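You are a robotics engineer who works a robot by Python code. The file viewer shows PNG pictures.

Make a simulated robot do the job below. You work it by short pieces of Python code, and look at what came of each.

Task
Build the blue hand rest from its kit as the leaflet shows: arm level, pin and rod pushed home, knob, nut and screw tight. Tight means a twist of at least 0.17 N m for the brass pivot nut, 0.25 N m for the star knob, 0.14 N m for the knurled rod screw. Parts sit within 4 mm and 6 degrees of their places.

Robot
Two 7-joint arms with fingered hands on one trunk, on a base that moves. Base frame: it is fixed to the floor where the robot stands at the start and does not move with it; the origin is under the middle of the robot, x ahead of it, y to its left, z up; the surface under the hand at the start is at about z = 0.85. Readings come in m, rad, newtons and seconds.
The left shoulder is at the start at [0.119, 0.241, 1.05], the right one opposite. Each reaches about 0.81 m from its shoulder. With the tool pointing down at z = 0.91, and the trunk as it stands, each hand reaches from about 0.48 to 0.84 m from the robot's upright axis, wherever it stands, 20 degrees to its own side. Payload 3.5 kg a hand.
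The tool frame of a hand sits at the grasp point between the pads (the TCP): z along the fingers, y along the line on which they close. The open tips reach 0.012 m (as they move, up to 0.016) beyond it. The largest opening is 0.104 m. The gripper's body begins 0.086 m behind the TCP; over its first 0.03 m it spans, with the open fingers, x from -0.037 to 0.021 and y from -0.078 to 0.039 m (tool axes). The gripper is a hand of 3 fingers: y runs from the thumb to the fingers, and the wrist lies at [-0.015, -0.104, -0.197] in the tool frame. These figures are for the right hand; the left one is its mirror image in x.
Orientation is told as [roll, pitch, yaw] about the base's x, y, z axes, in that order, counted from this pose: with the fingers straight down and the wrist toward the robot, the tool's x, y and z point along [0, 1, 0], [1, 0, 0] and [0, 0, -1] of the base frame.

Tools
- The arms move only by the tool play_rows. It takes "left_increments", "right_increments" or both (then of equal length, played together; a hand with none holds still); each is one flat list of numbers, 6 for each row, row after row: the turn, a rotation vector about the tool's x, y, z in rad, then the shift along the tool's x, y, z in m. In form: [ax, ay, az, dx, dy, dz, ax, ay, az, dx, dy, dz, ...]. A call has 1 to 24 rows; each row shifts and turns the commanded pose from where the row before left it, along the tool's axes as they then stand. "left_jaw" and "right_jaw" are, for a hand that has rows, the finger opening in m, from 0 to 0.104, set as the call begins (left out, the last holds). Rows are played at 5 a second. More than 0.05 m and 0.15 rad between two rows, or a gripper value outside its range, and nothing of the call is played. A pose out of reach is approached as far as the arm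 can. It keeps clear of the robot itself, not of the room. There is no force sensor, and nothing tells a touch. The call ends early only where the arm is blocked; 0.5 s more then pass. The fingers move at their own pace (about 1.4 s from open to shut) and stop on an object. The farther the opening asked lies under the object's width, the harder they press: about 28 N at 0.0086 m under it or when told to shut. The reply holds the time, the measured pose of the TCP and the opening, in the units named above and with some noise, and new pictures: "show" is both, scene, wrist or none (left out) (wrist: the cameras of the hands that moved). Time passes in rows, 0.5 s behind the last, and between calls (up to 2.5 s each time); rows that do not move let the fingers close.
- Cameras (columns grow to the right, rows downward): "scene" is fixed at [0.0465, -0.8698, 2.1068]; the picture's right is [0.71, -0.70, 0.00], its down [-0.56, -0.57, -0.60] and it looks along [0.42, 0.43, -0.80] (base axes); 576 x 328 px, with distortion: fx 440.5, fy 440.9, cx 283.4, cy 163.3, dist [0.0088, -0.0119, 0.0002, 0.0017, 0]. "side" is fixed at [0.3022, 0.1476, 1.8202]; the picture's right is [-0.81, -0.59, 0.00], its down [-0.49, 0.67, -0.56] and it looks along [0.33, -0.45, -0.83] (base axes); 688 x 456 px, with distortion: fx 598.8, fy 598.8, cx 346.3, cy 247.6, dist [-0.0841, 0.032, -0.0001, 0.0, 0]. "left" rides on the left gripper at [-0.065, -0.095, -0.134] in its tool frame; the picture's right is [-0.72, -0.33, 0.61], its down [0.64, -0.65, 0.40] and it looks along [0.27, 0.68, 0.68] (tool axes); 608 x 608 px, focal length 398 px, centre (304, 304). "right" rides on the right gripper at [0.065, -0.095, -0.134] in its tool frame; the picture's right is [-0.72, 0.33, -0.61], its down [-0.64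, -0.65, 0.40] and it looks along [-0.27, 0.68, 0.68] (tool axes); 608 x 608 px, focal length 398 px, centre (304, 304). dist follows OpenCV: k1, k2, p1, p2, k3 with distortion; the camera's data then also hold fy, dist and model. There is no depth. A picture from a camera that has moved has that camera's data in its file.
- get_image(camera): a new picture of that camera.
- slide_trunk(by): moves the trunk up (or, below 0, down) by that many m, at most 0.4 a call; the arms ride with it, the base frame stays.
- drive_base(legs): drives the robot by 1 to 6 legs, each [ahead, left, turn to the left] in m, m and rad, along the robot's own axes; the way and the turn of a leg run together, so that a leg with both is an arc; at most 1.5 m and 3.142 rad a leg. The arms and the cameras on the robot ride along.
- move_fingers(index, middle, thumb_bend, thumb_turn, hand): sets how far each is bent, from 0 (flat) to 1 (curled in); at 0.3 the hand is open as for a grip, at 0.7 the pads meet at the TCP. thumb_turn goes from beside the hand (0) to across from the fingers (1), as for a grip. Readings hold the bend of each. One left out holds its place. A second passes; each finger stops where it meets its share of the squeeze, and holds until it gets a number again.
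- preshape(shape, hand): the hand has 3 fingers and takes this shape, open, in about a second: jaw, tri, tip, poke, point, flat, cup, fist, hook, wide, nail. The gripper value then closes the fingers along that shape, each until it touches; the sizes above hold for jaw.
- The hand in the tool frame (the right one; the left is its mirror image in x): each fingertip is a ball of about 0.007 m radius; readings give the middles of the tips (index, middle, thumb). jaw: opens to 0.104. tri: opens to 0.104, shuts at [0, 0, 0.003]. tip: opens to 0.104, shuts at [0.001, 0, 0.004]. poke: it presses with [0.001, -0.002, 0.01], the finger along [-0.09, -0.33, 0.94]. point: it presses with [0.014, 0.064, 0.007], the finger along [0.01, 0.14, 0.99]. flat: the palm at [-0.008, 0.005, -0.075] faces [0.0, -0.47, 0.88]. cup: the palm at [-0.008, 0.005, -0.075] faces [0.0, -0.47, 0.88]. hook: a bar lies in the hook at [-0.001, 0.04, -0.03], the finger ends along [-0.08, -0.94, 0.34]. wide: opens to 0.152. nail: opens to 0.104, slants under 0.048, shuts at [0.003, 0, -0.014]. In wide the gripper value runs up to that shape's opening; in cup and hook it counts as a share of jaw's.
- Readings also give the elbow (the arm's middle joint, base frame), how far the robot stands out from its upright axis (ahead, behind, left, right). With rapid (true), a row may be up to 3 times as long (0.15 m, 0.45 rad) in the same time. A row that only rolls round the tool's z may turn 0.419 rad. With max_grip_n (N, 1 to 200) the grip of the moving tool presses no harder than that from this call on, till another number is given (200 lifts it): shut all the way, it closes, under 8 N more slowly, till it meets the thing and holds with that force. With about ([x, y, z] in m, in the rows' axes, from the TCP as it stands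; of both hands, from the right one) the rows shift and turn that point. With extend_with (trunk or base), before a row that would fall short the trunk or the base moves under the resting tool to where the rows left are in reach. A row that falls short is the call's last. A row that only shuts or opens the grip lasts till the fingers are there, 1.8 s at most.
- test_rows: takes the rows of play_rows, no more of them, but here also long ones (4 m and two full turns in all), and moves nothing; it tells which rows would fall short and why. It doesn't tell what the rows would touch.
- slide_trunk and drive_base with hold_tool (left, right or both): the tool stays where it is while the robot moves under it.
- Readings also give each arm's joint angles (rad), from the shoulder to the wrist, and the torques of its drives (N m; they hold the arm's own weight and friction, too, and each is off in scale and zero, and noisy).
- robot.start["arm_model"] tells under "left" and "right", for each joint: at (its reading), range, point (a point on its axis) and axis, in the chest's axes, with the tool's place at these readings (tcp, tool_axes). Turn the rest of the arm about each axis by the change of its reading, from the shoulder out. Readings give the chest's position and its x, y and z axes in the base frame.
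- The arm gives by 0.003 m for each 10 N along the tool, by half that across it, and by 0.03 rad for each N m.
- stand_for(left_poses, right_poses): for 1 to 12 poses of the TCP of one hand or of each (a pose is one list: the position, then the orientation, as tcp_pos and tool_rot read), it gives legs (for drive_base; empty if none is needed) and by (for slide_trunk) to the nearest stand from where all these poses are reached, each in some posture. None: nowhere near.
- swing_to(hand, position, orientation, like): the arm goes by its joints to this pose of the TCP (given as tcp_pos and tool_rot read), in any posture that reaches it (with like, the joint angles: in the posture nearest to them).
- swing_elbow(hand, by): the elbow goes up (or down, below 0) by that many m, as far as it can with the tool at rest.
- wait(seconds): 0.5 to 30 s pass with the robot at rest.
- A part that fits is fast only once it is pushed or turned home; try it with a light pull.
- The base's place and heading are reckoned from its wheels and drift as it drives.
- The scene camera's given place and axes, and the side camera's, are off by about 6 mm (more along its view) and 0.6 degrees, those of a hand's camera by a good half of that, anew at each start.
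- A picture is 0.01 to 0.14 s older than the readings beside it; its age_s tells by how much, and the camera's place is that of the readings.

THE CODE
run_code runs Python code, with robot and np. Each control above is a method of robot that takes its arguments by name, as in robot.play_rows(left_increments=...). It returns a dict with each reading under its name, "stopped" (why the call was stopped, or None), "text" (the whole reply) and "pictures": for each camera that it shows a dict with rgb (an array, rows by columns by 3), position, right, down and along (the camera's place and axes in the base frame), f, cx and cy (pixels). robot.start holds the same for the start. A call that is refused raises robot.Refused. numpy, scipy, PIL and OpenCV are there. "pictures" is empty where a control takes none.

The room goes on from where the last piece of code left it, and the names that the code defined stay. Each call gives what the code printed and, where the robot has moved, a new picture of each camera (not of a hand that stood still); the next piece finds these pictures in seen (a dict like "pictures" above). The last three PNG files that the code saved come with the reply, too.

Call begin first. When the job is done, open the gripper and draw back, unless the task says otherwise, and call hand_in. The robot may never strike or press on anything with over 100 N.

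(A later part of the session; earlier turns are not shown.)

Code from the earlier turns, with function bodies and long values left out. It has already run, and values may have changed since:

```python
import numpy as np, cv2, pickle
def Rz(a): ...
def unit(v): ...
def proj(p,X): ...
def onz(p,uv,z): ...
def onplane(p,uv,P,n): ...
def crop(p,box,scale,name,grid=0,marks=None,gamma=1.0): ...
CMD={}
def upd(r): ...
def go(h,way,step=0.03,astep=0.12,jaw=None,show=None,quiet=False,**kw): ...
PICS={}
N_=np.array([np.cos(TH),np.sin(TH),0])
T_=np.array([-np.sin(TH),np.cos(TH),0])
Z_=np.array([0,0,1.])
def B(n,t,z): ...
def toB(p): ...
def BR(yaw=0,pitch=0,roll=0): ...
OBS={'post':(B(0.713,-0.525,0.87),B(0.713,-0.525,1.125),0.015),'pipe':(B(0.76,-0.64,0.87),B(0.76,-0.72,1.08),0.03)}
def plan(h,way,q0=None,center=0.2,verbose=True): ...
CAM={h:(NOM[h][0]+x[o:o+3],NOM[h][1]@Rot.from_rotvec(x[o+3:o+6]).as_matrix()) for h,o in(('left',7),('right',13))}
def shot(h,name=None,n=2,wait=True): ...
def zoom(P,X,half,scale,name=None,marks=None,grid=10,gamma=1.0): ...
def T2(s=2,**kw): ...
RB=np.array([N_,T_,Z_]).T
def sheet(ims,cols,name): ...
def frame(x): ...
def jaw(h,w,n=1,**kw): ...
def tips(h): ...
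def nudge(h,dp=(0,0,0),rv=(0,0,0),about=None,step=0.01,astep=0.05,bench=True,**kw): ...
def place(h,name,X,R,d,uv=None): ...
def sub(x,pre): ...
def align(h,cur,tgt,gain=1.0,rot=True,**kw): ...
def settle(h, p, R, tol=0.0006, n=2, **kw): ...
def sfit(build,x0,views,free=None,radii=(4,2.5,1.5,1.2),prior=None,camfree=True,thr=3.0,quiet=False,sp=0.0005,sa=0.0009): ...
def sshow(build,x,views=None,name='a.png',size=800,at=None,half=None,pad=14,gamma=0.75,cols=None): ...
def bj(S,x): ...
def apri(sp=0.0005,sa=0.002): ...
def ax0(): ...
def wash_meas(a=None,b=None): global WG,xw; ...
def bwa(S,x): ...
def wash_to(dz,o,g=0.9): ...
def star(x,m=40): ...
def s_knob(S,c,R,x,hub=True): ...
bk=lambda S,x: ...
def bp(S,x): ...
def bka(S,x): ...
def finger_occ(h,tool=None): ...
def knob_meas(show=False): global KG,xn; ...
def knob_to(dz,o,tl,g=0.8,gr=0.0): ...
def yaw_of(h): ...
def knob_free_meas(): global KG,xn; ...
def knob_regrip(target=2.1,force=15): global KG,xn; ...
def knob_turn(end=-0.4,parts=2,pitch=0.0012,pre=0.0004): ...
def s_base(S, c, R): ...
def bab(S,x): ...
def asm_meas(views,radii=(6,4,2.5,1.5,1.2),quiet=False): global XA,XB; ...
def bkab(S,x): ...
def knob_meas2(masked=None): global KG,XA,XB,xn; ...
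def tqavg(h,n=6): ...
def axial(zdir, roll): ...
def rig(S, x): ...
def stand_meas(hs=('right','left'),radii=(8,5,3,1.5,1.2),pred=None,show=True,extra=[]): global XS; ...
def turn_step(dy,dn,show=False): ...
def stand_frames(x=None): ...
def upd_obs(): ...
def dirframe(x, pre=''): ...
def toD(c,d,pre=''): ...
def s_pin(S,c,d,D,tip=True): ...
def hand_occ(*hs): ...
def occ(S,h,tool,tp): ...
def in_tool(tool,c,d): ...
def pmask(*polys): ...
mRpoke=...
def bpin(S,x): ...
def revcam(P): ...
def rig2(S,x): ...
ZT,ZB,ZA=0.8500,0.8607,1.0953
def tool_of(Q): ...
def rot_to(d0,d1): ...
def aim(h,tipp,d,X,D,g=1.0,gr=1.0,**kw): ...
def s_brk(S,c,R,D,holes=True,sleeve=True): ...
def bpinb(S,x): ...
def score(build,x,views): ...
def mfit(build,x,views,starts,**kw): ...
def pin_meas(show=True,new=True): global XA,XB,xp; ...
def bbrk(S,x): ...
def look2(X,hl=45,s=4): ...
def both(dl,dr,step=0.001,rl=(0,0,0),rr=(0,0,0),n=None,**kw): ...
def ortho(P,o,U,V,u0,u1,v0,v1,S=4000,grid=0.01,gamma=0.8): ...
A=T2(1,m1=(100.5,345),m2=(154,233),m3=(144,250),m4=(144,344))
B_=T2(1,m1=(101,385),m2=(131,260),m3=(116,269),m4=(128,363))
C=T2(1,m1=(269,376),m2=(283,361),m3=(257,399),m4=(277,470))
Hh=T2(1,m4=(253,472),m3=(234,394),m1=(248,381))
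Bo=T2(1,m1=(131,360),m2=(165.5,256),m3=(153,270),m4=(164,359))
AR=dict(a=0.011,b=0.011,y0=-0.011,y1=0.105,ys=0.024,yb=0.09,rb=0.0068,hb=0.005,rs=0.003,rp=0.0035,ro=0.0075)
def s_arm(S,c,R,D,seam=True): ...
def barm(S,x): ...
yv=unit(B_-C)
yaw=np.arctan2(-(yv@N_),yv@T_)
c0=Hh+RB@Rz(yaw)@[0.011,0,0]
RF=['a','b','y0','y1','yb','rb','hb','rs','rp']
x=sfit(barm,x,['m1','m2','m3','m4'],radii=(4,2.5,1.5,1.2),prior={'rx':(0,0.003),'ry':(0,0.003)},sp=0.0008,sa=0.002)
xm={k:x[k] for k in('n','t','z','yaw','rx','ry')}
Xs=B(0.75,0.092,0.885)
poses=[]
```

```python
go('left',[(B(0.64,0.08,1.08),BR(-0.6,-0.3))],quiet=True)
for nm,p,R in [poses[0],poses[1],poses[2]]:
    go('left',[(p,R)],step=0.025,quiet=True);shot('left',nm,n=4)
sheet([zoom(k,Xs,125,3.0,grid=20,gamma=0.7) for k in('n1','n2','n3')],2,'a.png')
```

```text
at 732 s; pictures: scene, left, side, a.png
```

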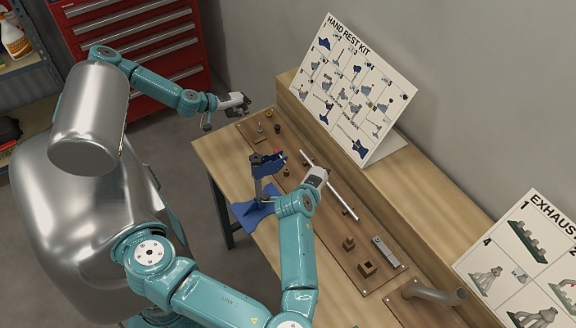

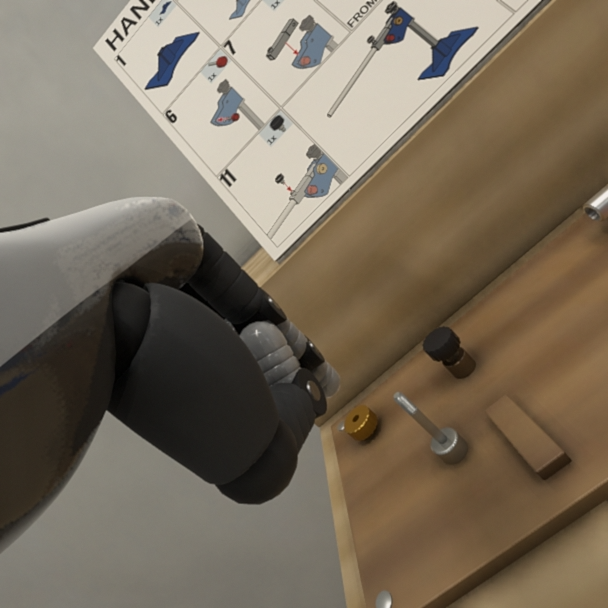

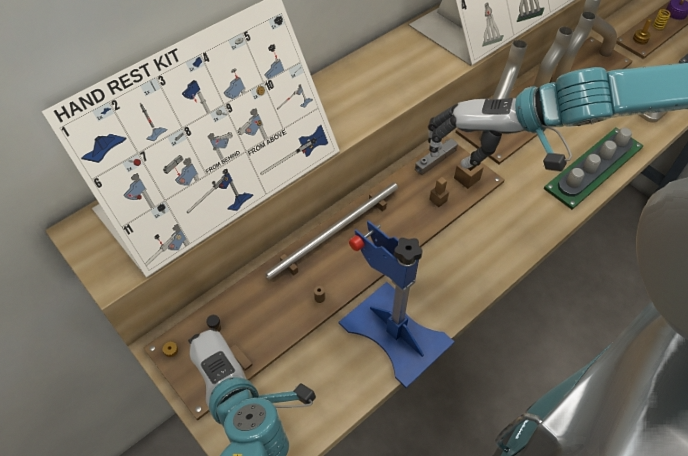

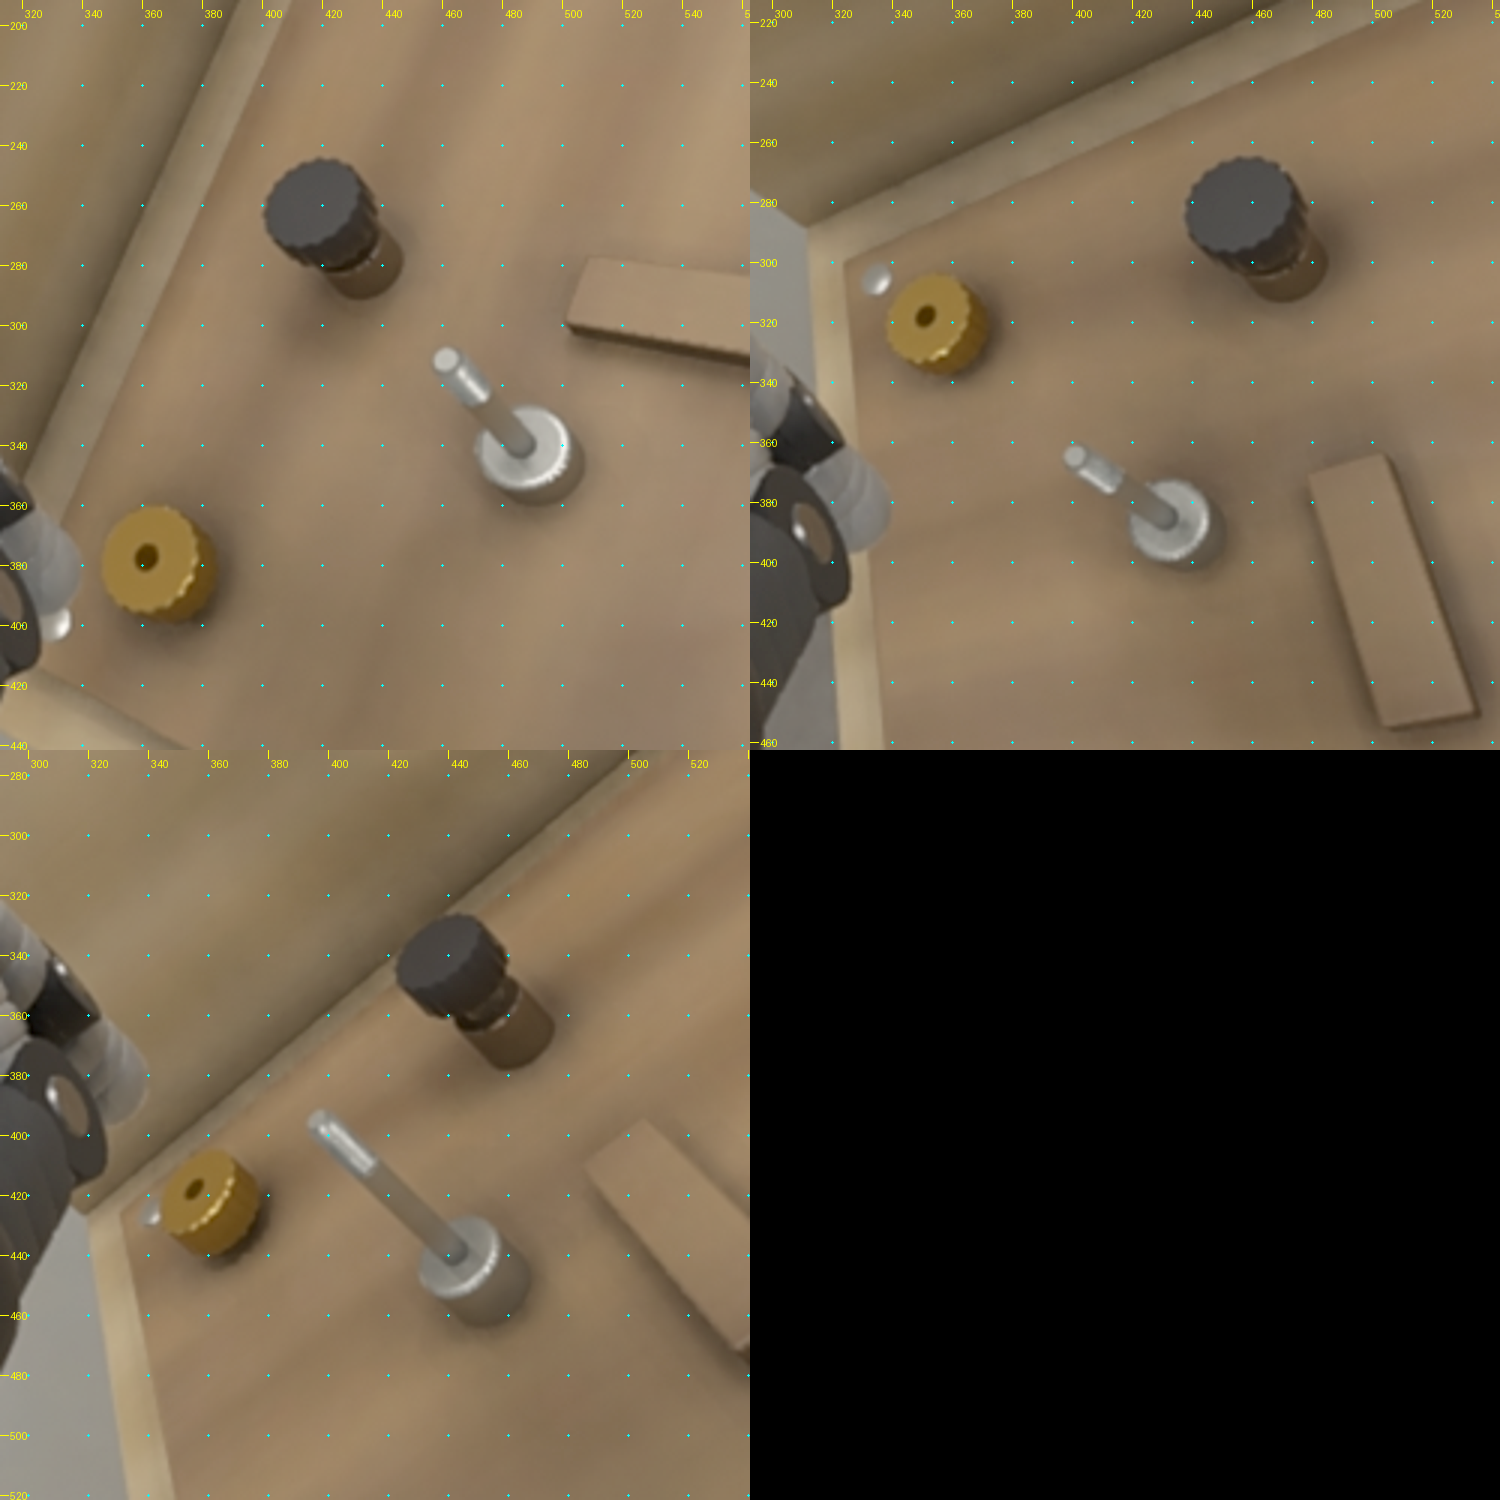

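```python
bt=T2(1,n1=(461.5,311.5),n2=(401,364.5),n3=(396.5,394.5));bh=T2(1,n1=(486.5,340.5),n2=(432,386),n3=(443,440))
nt=T2(1,n1=(361.5,377.5),n2=(351,318),n3=(355.5,418));st_=T2(1,n1=(416.5,260),n2=(455.5,281),n3=(438,339))
BO=dict(r=0.0092,h=0.011,ch=0.0005,rs=0.0029,L=0.057,tc=0.0006)
NU=dict(r=0.0115,h=0.012,ri=0.0028,rh=0.006,H=0.016)
SC=dict(r=0.0122,h=0.011,rs=0.003)
def s_bolt(S,c,d,D):
    S.cyl(c+d*D['ch'],c+d*(D['h']-D['ch']),D['r'],5,24)
    S.cyl(c+d*D['h'],c+d*(D['L']-D['tc']),D['rs'],18,10,caps=(0,1),trim=(0.08,0.95))
def s_nut(S,c,d,D,hub=False):
    # c: centre of the outer flat face, d: toward the hub
    S.cyl(c+d*0.0004,c+d*D['h'],D['r'],5,28);S.hole(c,-d,D['ri'],0,12)
    if hub: S.cyl(c+d*D['h'],c+d*D['H'],D['rh'],2,16,caps=(0,1));S.hole(c+d*D['H'],d,D['ri'],0,12)
def bsmall(S,x):
    s_bolt(S,B(x['o_n'],x['o_t'],x['o_z']),Z_,{**BO,**sub(x,'O_')})
    s_nut(S,B(x['u_n'],x['u_t'],x['u_z']),-Z_,{**NU,**sub(x,'U_')})
    c=B(x['s_n'],x['s_t'],x['s_z']);d=unit(RB@[x['s_dn'],x['s_dt'],-1]);D={**SC,**sub(x,'S_')};S.cyl(c+d*0.0004,c+d*D['h'],D['r'],5,28)
x=dict(zip(['o_n','o_t'],toB((bt+bh)/2)),o_z=0.860,O_L=bt[2]-0.860,O_h=bh[2]-0.860+0.0005,O_r=0.0092,O_rs=0.0029,**dict(zip(['u_n','u_t','u_z'],toB(nt))),U_r=0.0115,U_h=0.011,U_ri=0.0028,**dict(zip(['s_n','s_t','s_z'],toB(st_))),s_dn=0,s_dt=0,S_r=0.012,S_h=0.011)
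mLpoke=np.fliplr(mRpoke).copy()
for k in('n1','n2','n3'): PICS[k]['mask']=mLpoke
xs=sfit(bsmall,x,['n1','n2','n3'],radii=(3,2,1.5,1.2),prior={'o_z':(0.8601,0.001),'s_dn':(0,0.03),'s_dt':(0,0.03)},sp=0.0008,sa=0.002)
sshow(bsmall,xs,size=750,cols=2)
```

```text
[0.7233 0.0949 0.9145] [0.3 0.3 0.2]
[0.7232 0.0951 0.871 ] [0.6 0.6 0. ]
[0.7909 0.1429 0.8758] [0.4 0.4 0.3]
[0.7764 0.0579 0.8907] [0.4 0.5 0.6]
fit o_n=0.7229(0.7) o_t=0.0949(0.5) o_z=0.8596(0.8) O_L=0.0551(0.3) O_h=0.0126(0.3) O_r=0.0083(0.1) O_rs=0.0029(0.0) u_n=0.7907(1.0) u_t=0.1425(0.6) u_z=0.8765(0.9) U_r=0.0122(0.1) U_h=0.0108(0.2) U_ri=0.0030(0.1) s_n=0.7754(0.9) s_t=0.0581(0.6) s_z=0.8928(0.8) s_dn=0.0362(17.5) s_dt=-0.0035(11.9) S_r=0.0114(0.1) S_h=0.0125(0.3) | used [143, 141, 143] of [160, 160, 160] rms 0.21
at 732 s; pictures: a.png
```

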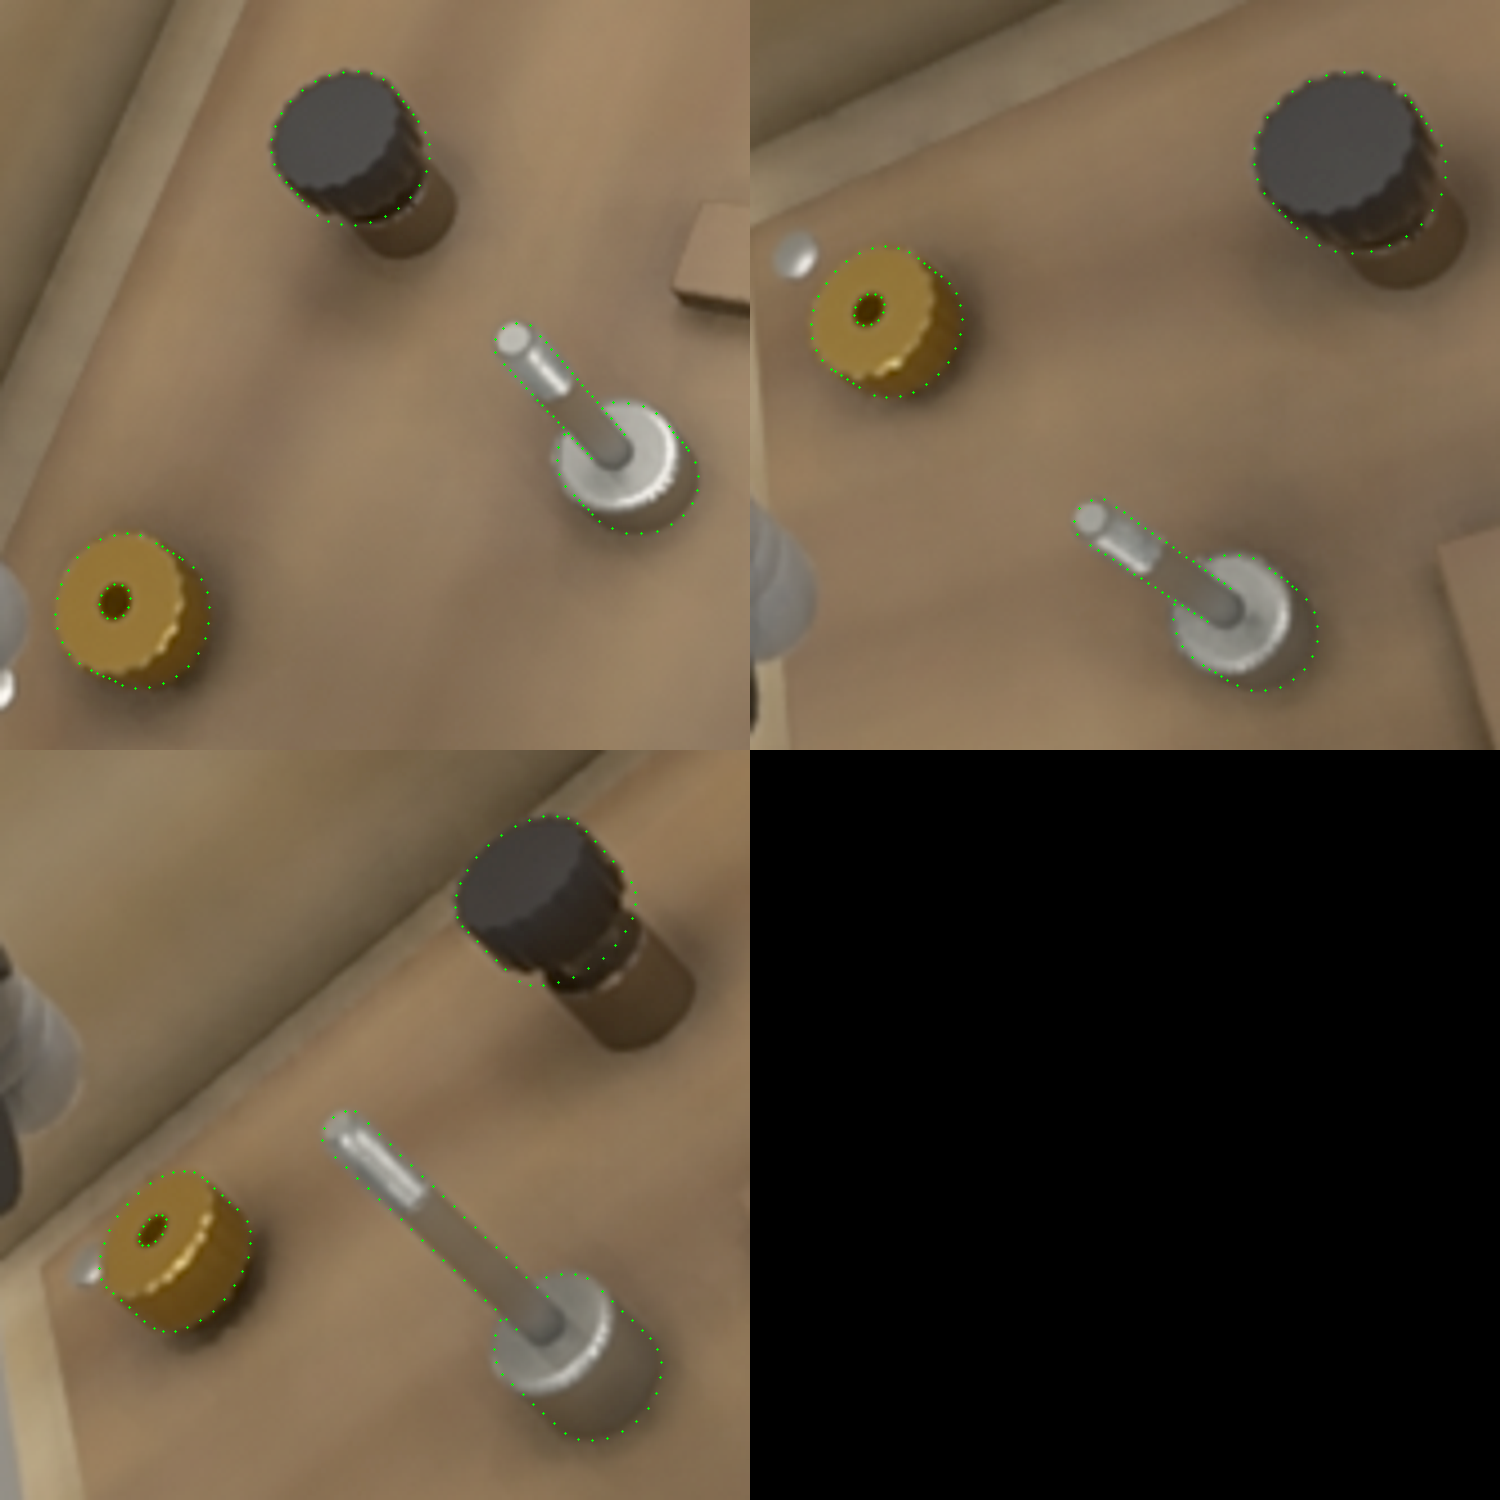

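```python
BO.update(L=0.0551,h=0.0122,r=0.0084,rs=0.0029);NU.update(r=0.0122,h=0.0108,ri=0.003,H=0.0165);SC.update(r=0.0114,h=0.012)
pb=B(xs['o_n'],xs['o_t'],0.8597+0.0551)
go('left',[(pb+[0,0,0.05],BR(-0.1))],step=0.02,quiet=True)
upd(robot.preshape(shape='tip',hand='left'));jaw('left',0.0,6,max_grip_n=10);tips('left');a0=shot('left')
jaw('left',0.026,5);tips('left')
a=settle('left',pb+[0,0,0.012],BR(-0.1))
sheet([crop(a0,(200,250,460,510),2.7,None,gamma=0.8),crop(a,(200,250,460,510),2.7,None,gamma=0.8,marks=proj(a,[pb,pb-[0,0,0.043]]))],2,'a.png')
```

```text
tip w 0.0003 [[-0.0034, 0.0019, 0.0035], [0.0096, -0.0036, -0.0563], [0.0011, -0.0068, 0.0025]] [0.7, 0.99, 0.7, 1.0]
tip w 0.0226 [[-0.0001, 0.0206, 0.0043], [0.0086, -0.0048, -0.047], [0.0005, -0.0208, 0.003]] [0.59, 0.93, 0.62, 1.0]
settled [-0.6  0.3  1.9] [ 0.1  6.  -1.1]
at 746 s; pictures: scene, left, side, a.png
```

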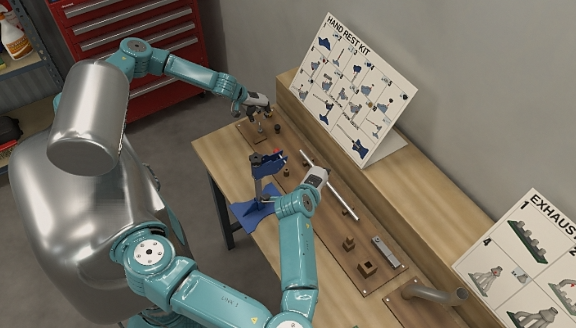

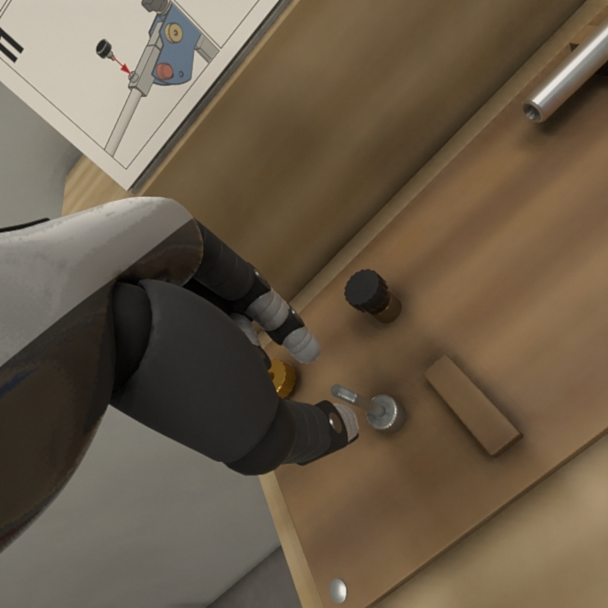

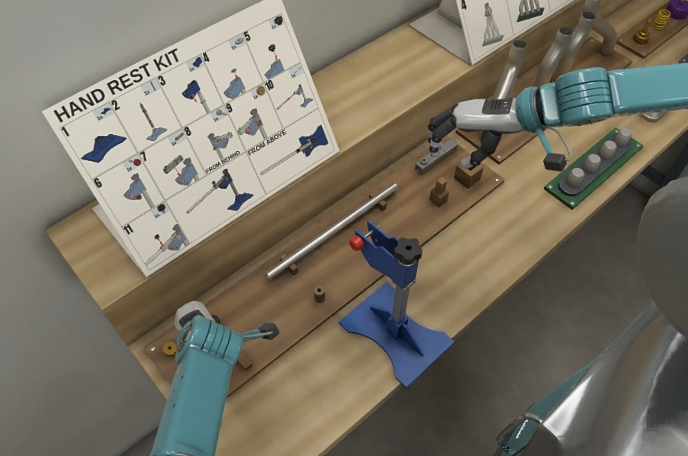

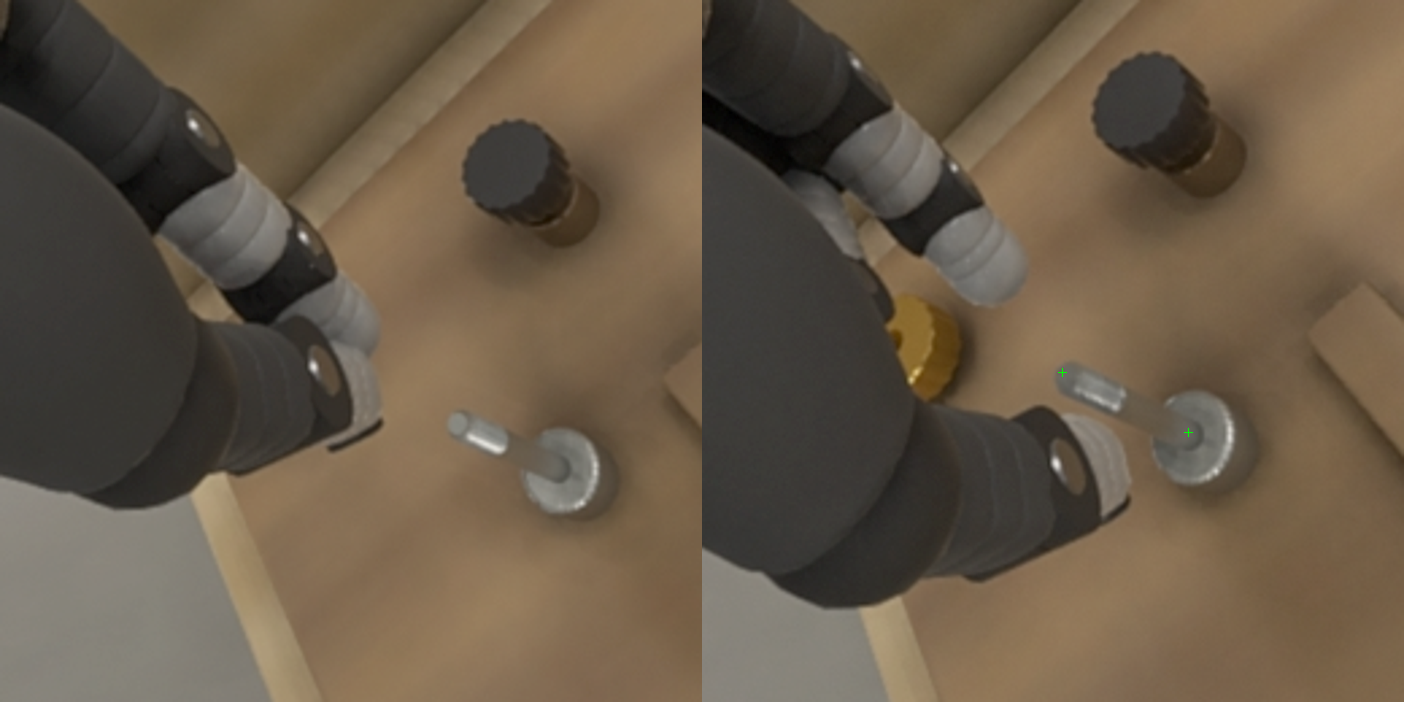

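```python
mLtip=pmask([(0,225),(160,190),(210,215),(275,280),(325,345),(322,366),(300,368),(285,396),(335,398),(362,410),(363,442),(310,466),(262,480),(212,468),(112,412),(62,484),(0,550)])
def bbolt0(S,x): s_bolt(S,B(x['n'],x['t'],x['z']),Z_,BO)
def bolt_tool(a,show=True):
    a['mask']=mLtip
    x=sfit(bbolt0,dict(n=xs['o_n'],t=xs['o_t'],z=0.8597),[a],radii=(5,3,2,1.2),prior={'z':(0.8597,0.0006)},camfree=False)
    top=B(x['n'],x['t'],x['z']+BO['L']);e=a['tool'][1].T@(top-a['tool'][0]);print('top in tool',(e*1000).round(1))
    if show: sshow(bbolt0,x,[a],size=700,at=top,half=0.04)
    return top,e
top,e=bolt_tool(a,False)
align('left',a['tool'],(top+a['tool'][1]@[0.0002,0.0008,0]+[0,0,-0.003],BR(-0.1)),step=0.005,quiet=True)
a=shot('left');top,e=bolt_tool(a,False)
align('left',a['tool'],(top+a['tool'][1]@[0.0002,0.0008,0]+[0,0,-0.0125],BR(-0.1)),step=0.005,quiet=True,rot=False)
jaw('left',0.014,4);tips('left')
a=shot('left');top,e=bolt_tool(a)
```

```text
fit n=0.7219(0.3) t=0.0947(0.2) z=0.8594(0.5) | used [57] of [73] rms 0.19
top in tool [-0.5 -0.5 14.2]
fit n=0.7221(0.3) t=0.0945(0.2) z=0.8593(0.4) | used [50] of [73] rms 0.23
top in tool [ 0.2 -0.7 -2.6]
tip w 0.0125 [[0.0, 0.0138, 0.0037], [0.0086, -0.0048, -0.047], [-0.0003, -0.0152, 0.0019]] [0.63, 0.93, 0.65, 1.0]
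fit n=0.7221(0.3) t=0.0946(0.2) z=0.8601(0.5) | used [38] of [73] rms 0.24
top in tool [ -0.3  -1.9 -12.4]
at 750 s; pictures: scene, left, side, a.png
```

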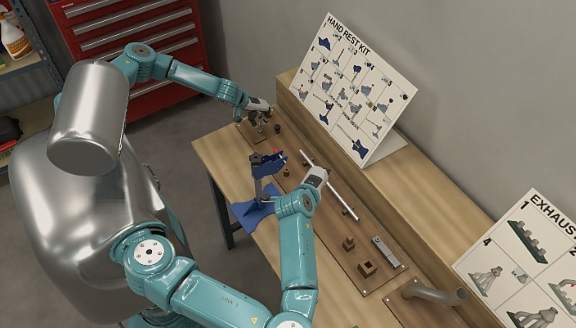

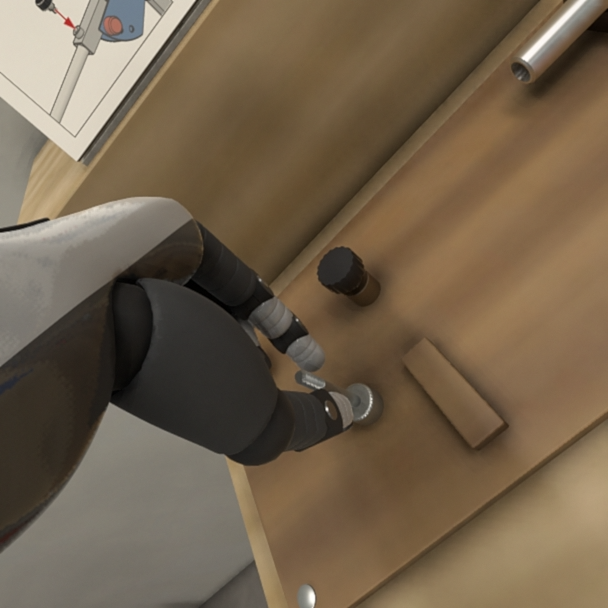

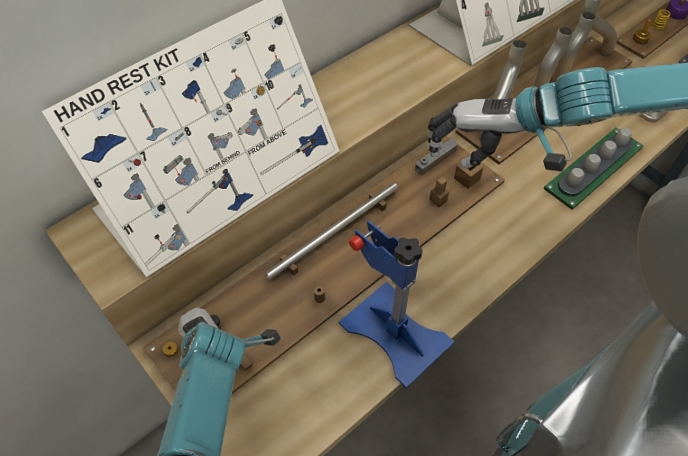

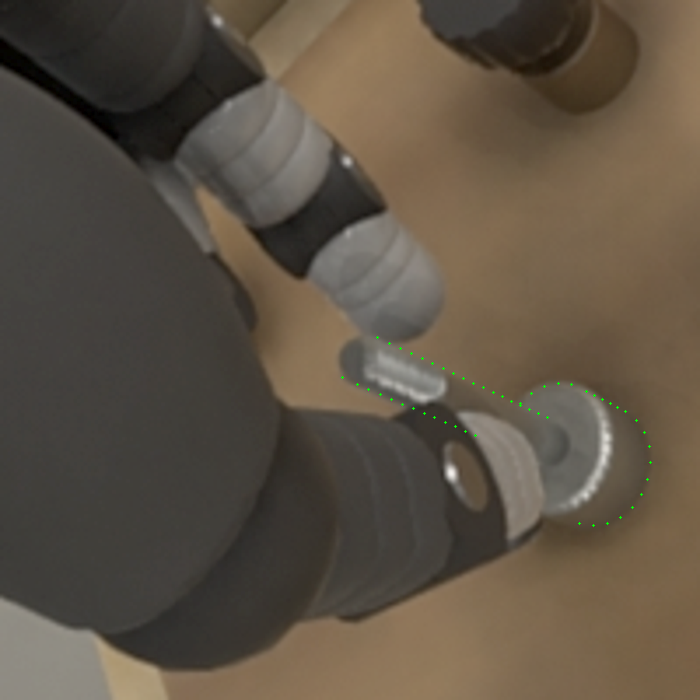

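```python
nudge('left',(-0.0006,0,0),quiet=True)
jaw('left',0.0,6,max_grip_n=7);tips('left');a=shot('left')
nudge('left',(0,0,0.004),step=0.002,quiet=True);b=shot('left');tips('left')
sheet([crop(P,(260,310,420,470),4.4,None,gamma=0.7) for P in(a,b)],2,'a.png')
```

```text
tip w 0.0 [[-0.0018, 0.0069, 0.0047], [0.0098, -0.003, -0.0582], [-0.0006, -0.0097, 0.0028]] [0.68, 1.0, 0.69, 1.0]
tip w 0.0 [[-0.0018, 0.0069, 0.0047], [0.0091, -0.0027, -0.0595], [-0.0006, -0.0097, 0.0028]] [0.68, 1.0, 0.69, 1.0]
at 755 s; pictures: scene, left, side, a.png
```

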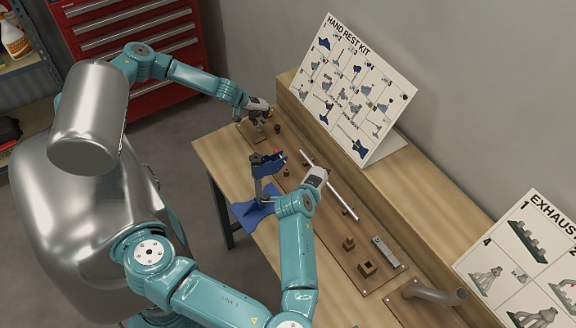

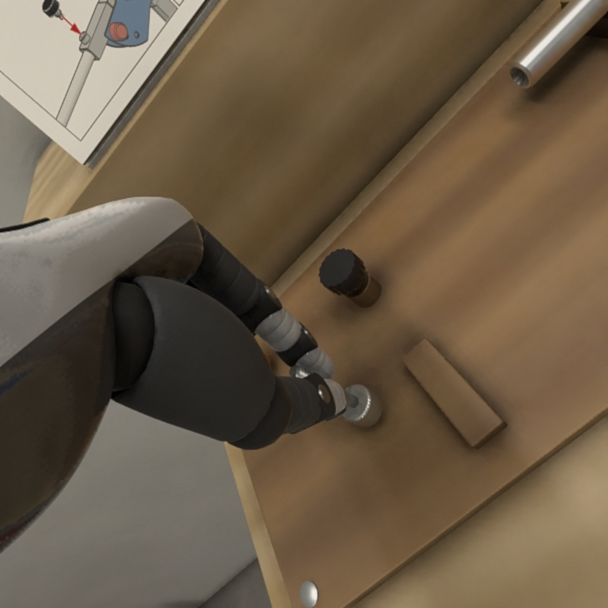

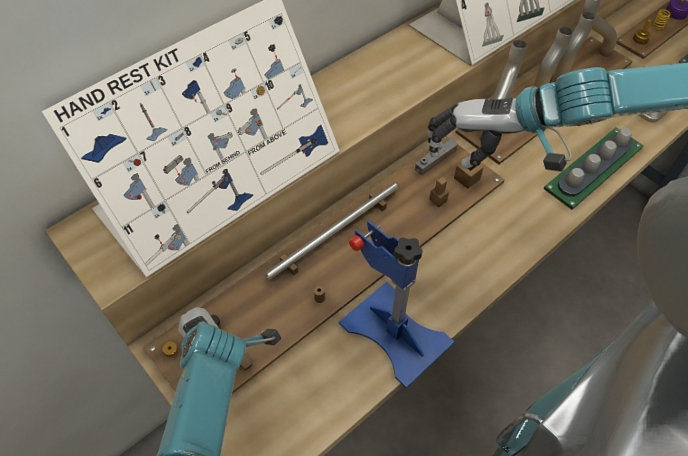

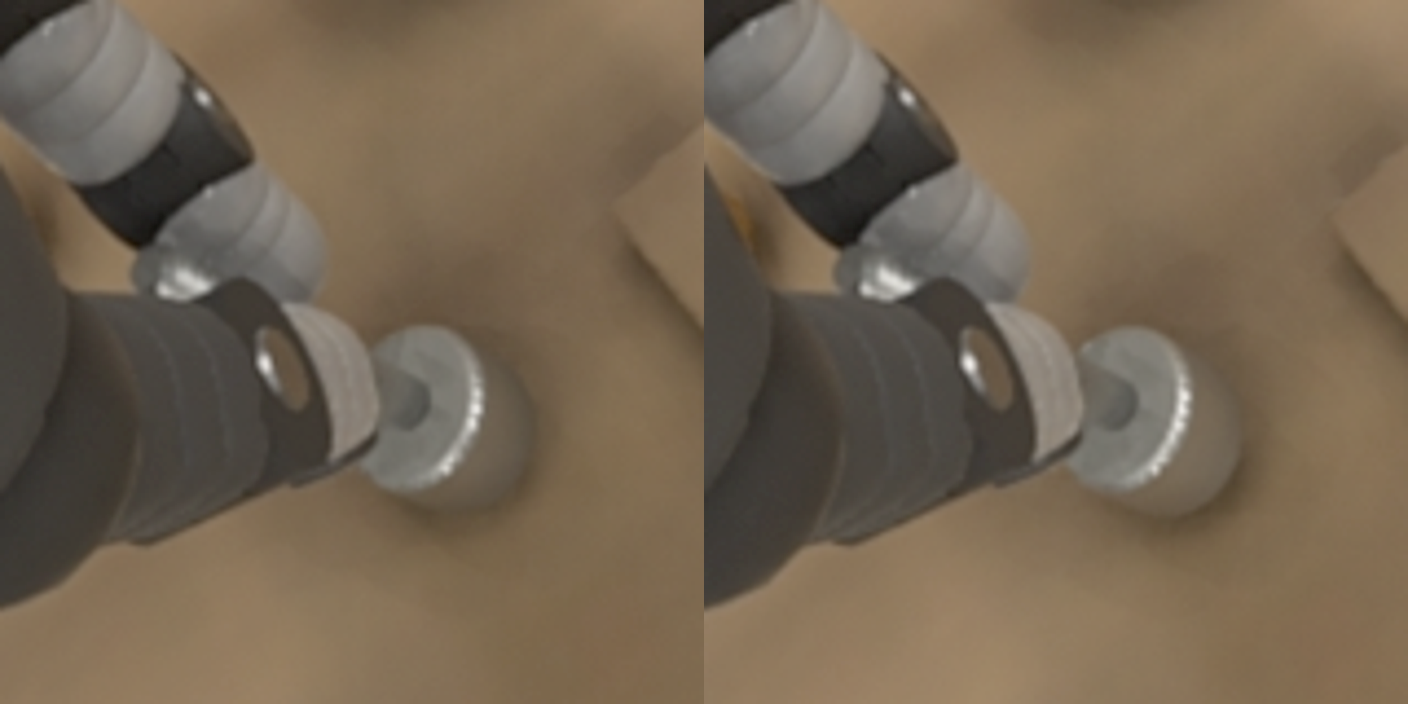

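```python
upd(robot.wait(seconds=2));nudge('left',(0,0,0.03),step=0.008,quiet=True);c=shot('left');tips('left')
sheet([crop(P,(260,310,420,470),4.4,None,gamma=0.7) for P in(b,c)],2,'a.png')
OBS['tube']=(B(0.70,-0.121,0.86),B(0.70,-0.121,0.885),0.012)
XH=B(0.725,-0.185,0.985)
for rl in(0.8,1.2):
    print(rl)
    plan('left',[(B(0.72,0.04,0.985),BR(-0.6)),(B(0.725,-0.06,0.985),axial(-T_,rl)),(XH+T_*0.035,None)])
    plan('right',[(B(0.70,-0.34,1.05),BR(0.8,-0.3)),(XH-T_*0.08,axial(T_,rl)),(XH,None),(XH-T_*0.09,None)])
```

```text
tip w 0.0 [[-0.0018, 0.0069, 0.0047], [0.0091, -0.0027, -0.0595], [-0.0021, -0.0092, 0.0024]] [0.68, 1.0, 0.69, 1.0]
0.8
 plan [0.72  0.04  0.985] clear 0.113 palm-shelf margin 0.98 err 0.0000 [ 1.2   0.79 -1.27  1.5   1.22 -0.89  0.09]
 plan [ 0.725 -0.06   0.985] clear 0.093 palm-shelf margin 0.82 err 0.0000 [ 0.63  0.41 -0.43  1.18  1.57 -0.97  1.05]
 plan [ 0.725 -0.15   0.985] clear 0.062 palm-brk margin 0.69 err 0.0000 [ 0.65  0.28 -0.55  1.21  1.41 -0.84  1.21]
 plan [ 0.7  -0.34  1.05] clear 0.145 palm-brk margin 0.53 err 0.0000 [ 1.24  0.93 -1.31  1.74  1.36 -0.6  -0.04]
 plan [ 0.725 -0.265  0.985] clear 0.049 wrist-hold margin 0.79 err 0.0000 [ 0.63  0.39 -0.46  1.2   1.54 -0.94  1.09]
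 plan [ 0.725 -0.185  0.985] clear 0.042 palm-brk margin 0.67 err 0.0000 [ 0.67  0.27 -0.58  1.21  1.4  -0.82  1.22]
 plan [ 0.725 -0.275  0.985] clear 0.047 wrist-hold margin 0.74 err 0.0000 [ 0.63  0.39 -0.43  1.19  1.54 -0.97  1.07]
1.2
 plan [0.72  0.04  0.985] clear 0.113 palm-shelf margin 0.98 err 0.0000 [ 1.2   0.79 -1.27  1.5   1.22 -0.89  0.09]
 plan [ 0.725 -0.06   0.985] clear 0.085 palm-shelf margin 0.80 err 0.0000 [ 0.8   0.45 -0.61  1.06  1.62 -1.15  1.41]
 plan [ 0.725 -0.15   0.985] clear 0.063 palm-brk margin 0.71 err 0.0000 [ 0.82  0.31 -0.68  1.09  1.49 -1.04  1.56]
 plan [ 0.7  -0.34  1.05] clear 0.145 palm-brk margin 0.53 err 0.0000 [ 1.24  0.93 -1.31  1.74  1.36 -0.6  -0.04]
 plan [ 0.725 -0.265  0.985] clear 0.062 wrist-hold margin 0.82 err 0.0000 [ 0.8   0.42 -0.63  1.07  1.59 -1.13  1.45]
 plan [ 0.725 -0.185  0.985] clear 0.043 palm-brk margin 0.69 err 0.0000 [ 0.83  0.29 -0.7   1.08  1.48 -1.03  1.57]
 plan [ 0.725 -0.275  0.985] clear 0.060 wrist-hold margin 0.76 err 0.0000 [ 0.8   0.42 -0.59  1.06  1.59 -1.15  1.43]
at 758 s; pictures: scene, left, side, a.png
```

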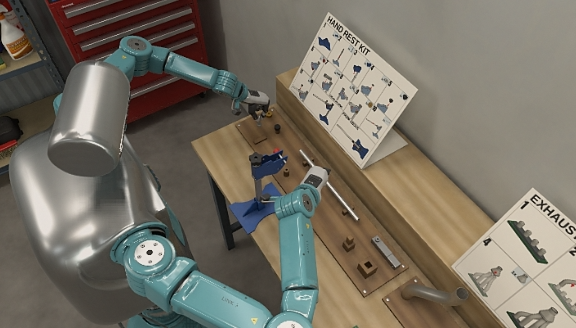

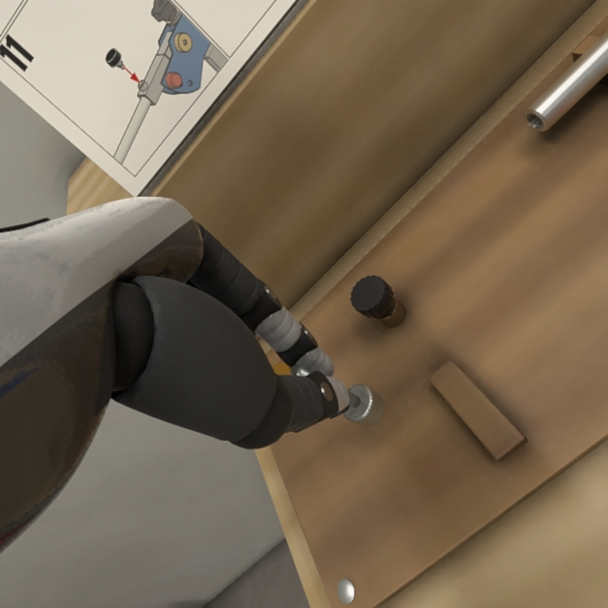

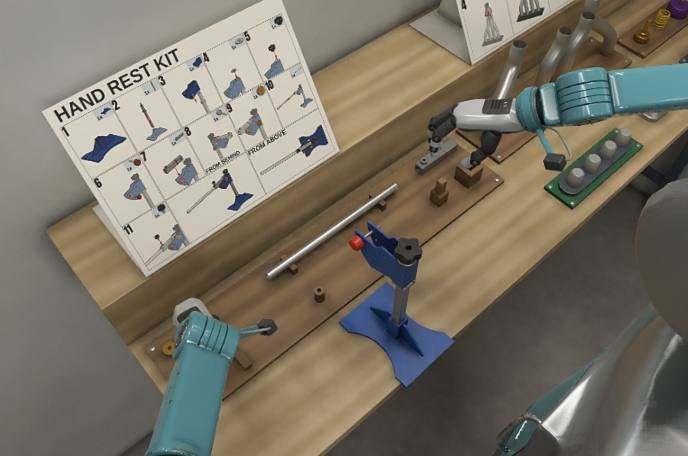

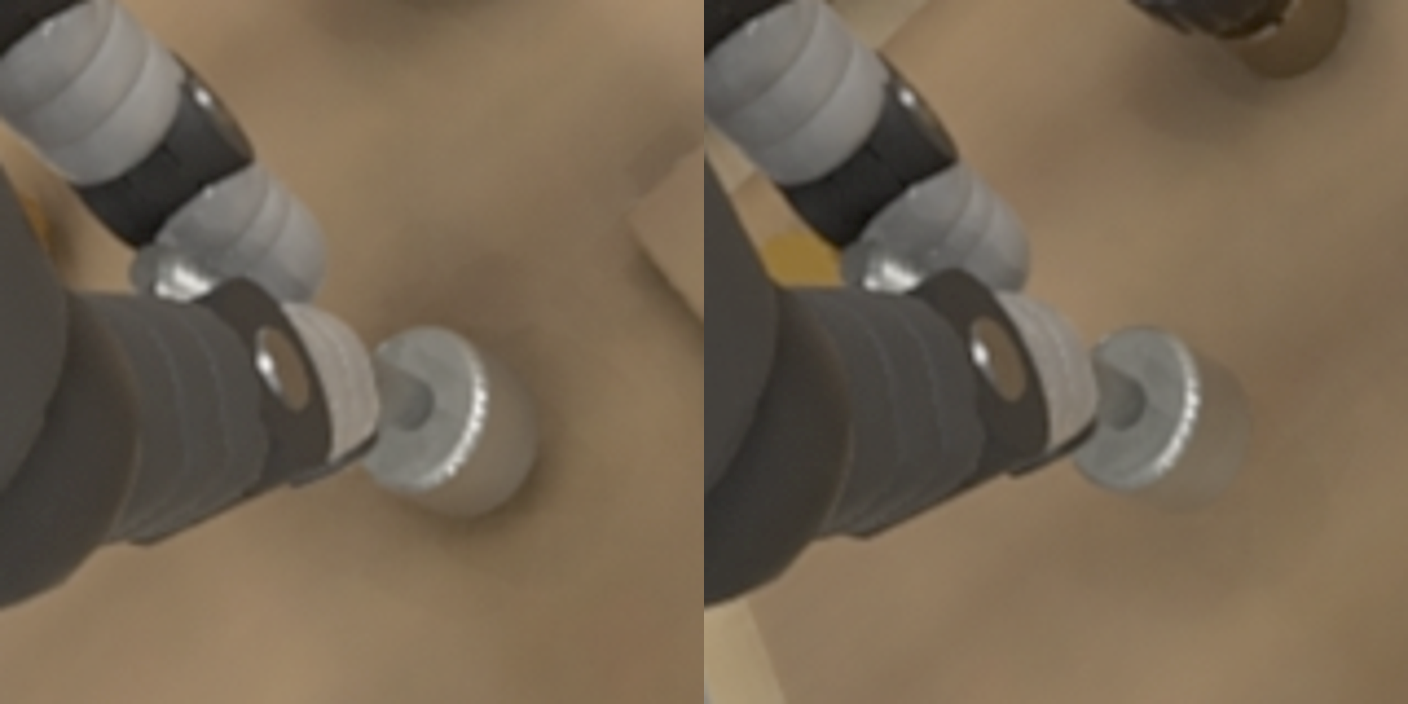

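```python
nudge('left',(0,0,-0.030),step=0.008,quiet=True);ims=[]
for i in range(4):
    P=shot('left');tips('left');ims.append(crop(P,(260,310,420,470),3,None,gamma=0.7));upd(robot.wait(seconds=2))
sheet(ims,4,'a.png')
```

```text
tip w 0.0008 [[-0.0002, 0.0076, 0.0038], [0.0084, -0.0019, -0.0583], [-0.0001, -0.0091, 0.0028]] [0.69, 1.0, 0.69, 1.0]
tip w 0.0008 [[-0.0002, 0.0076, 0.0038], [0.0084, -0.0019, -0.0583], [-0.0001, -0.0091, 0.0028]] [0.69, 1.0, 0.69, 1.0]
tip w 0.0008 [[-0.0002, 0.0076, 0.0038], [0.0084, -0.0019, -0.0583], [0.0003, -0.0087, 0.0031]] [0.69, 1.0, 0.69, 1.0]
tip w 0.0008 [[-0.0002, 0.0076, 0.0038], [0.0084, -0.0019, -0.0583], [0.0003, -0.0087, 0.0031]] [0.69, 1.0, 0.69, 1.0]
at 769 s; pictures: scene, left, side, a.png
```

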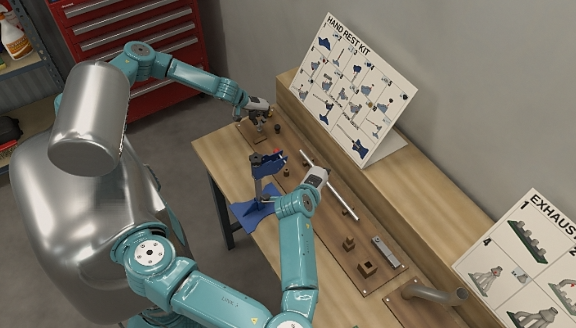

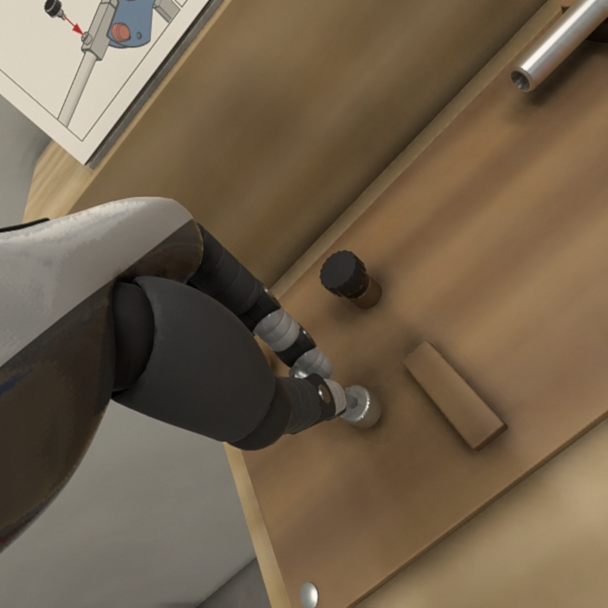

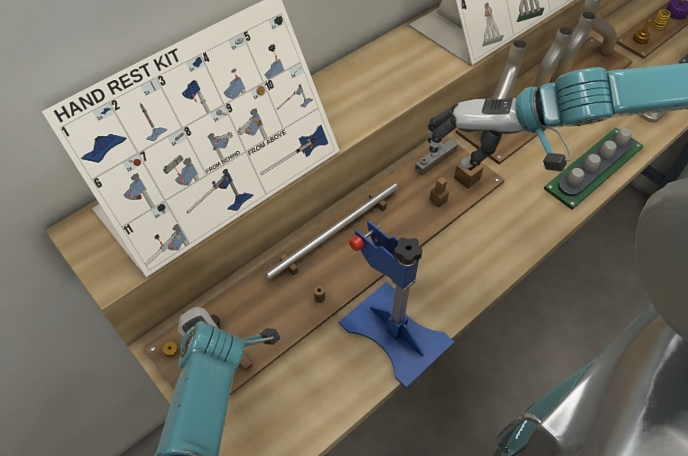

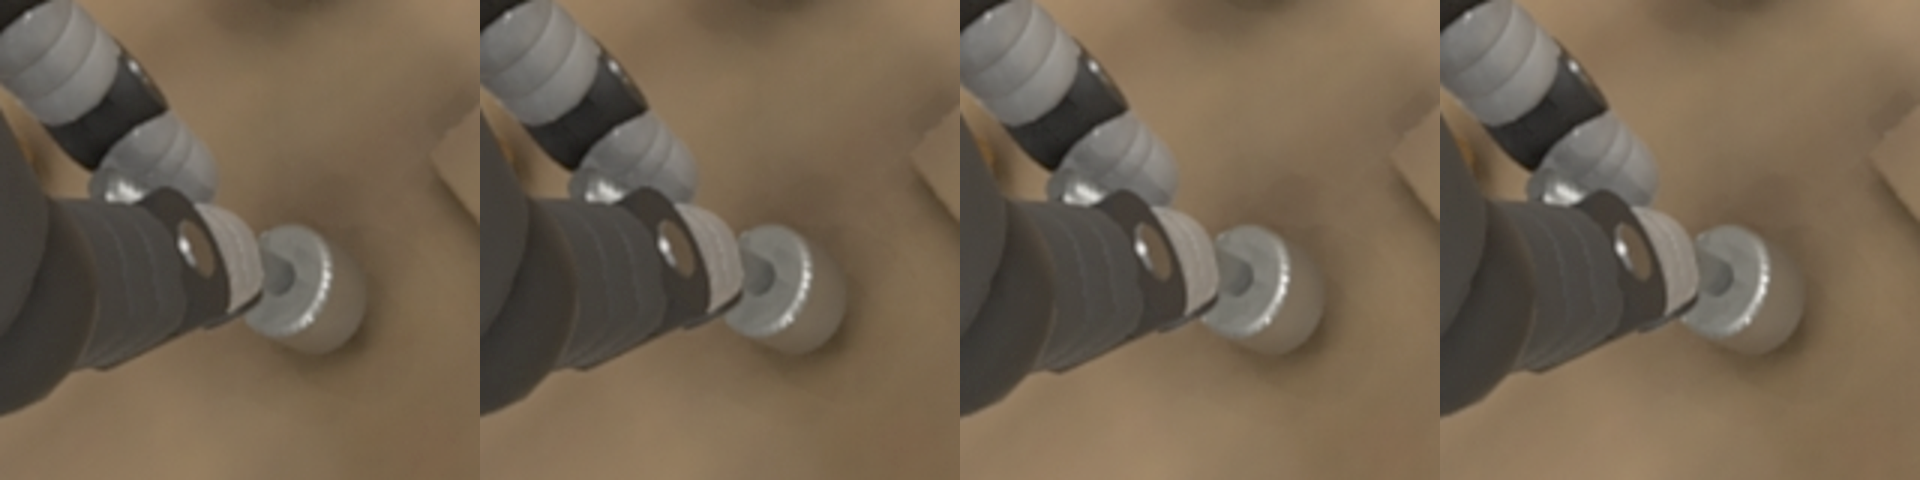

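```python
CMD['right']=shot('right')['tool']
go('right',[(B(0.70,-0.34,1.05),BR(0.8,-0.3)),(XH-T_*0.045,axial(T_,0.8))],step=0.025,quiet=True)
go('left',[(B(0.722,0.09,0.97),None),(B(0.72,0.04,0.985),BR(-0.6))],step=0.012,astep=0.08,quiet=True)
P=shot('left');tips('left');i1=crop(P,(260,310,420,470),3,None,gamma=0.7)
go('left',[(B(0.725,-0.06,0.985),axial(-T_,1.3)),(XH+T_*0.043,None)],step=0.015,astep=0.08,quiet=True)
a=shot('left','ol');c=shot('right','or',wait=False);tips('left')
sheet([i1,zoom(a,XH,70,4.5,gamma=0.75),zoom(c,XH,70,4.5,gamma=0.75)],3,'a.png')
```

```text
tip w 0.0009 [[-0.0006, 0.0059, 0.0035], [0.0084, -0.0019, -0.0583], [0.0003, -0.0087, 0.0031]] [0.69, 1.0, 0.69, 1.0]
tip w 0.0 [[-0.0019, 0.0067, 0.006], [0.0088, -0.0029, -0.0543], [-0.0005, -0.0091, 0.003]] [0.68, 0.98, 0.69, 1.0]
at 787 s; pictures: scene, right, left, side, a.png
```

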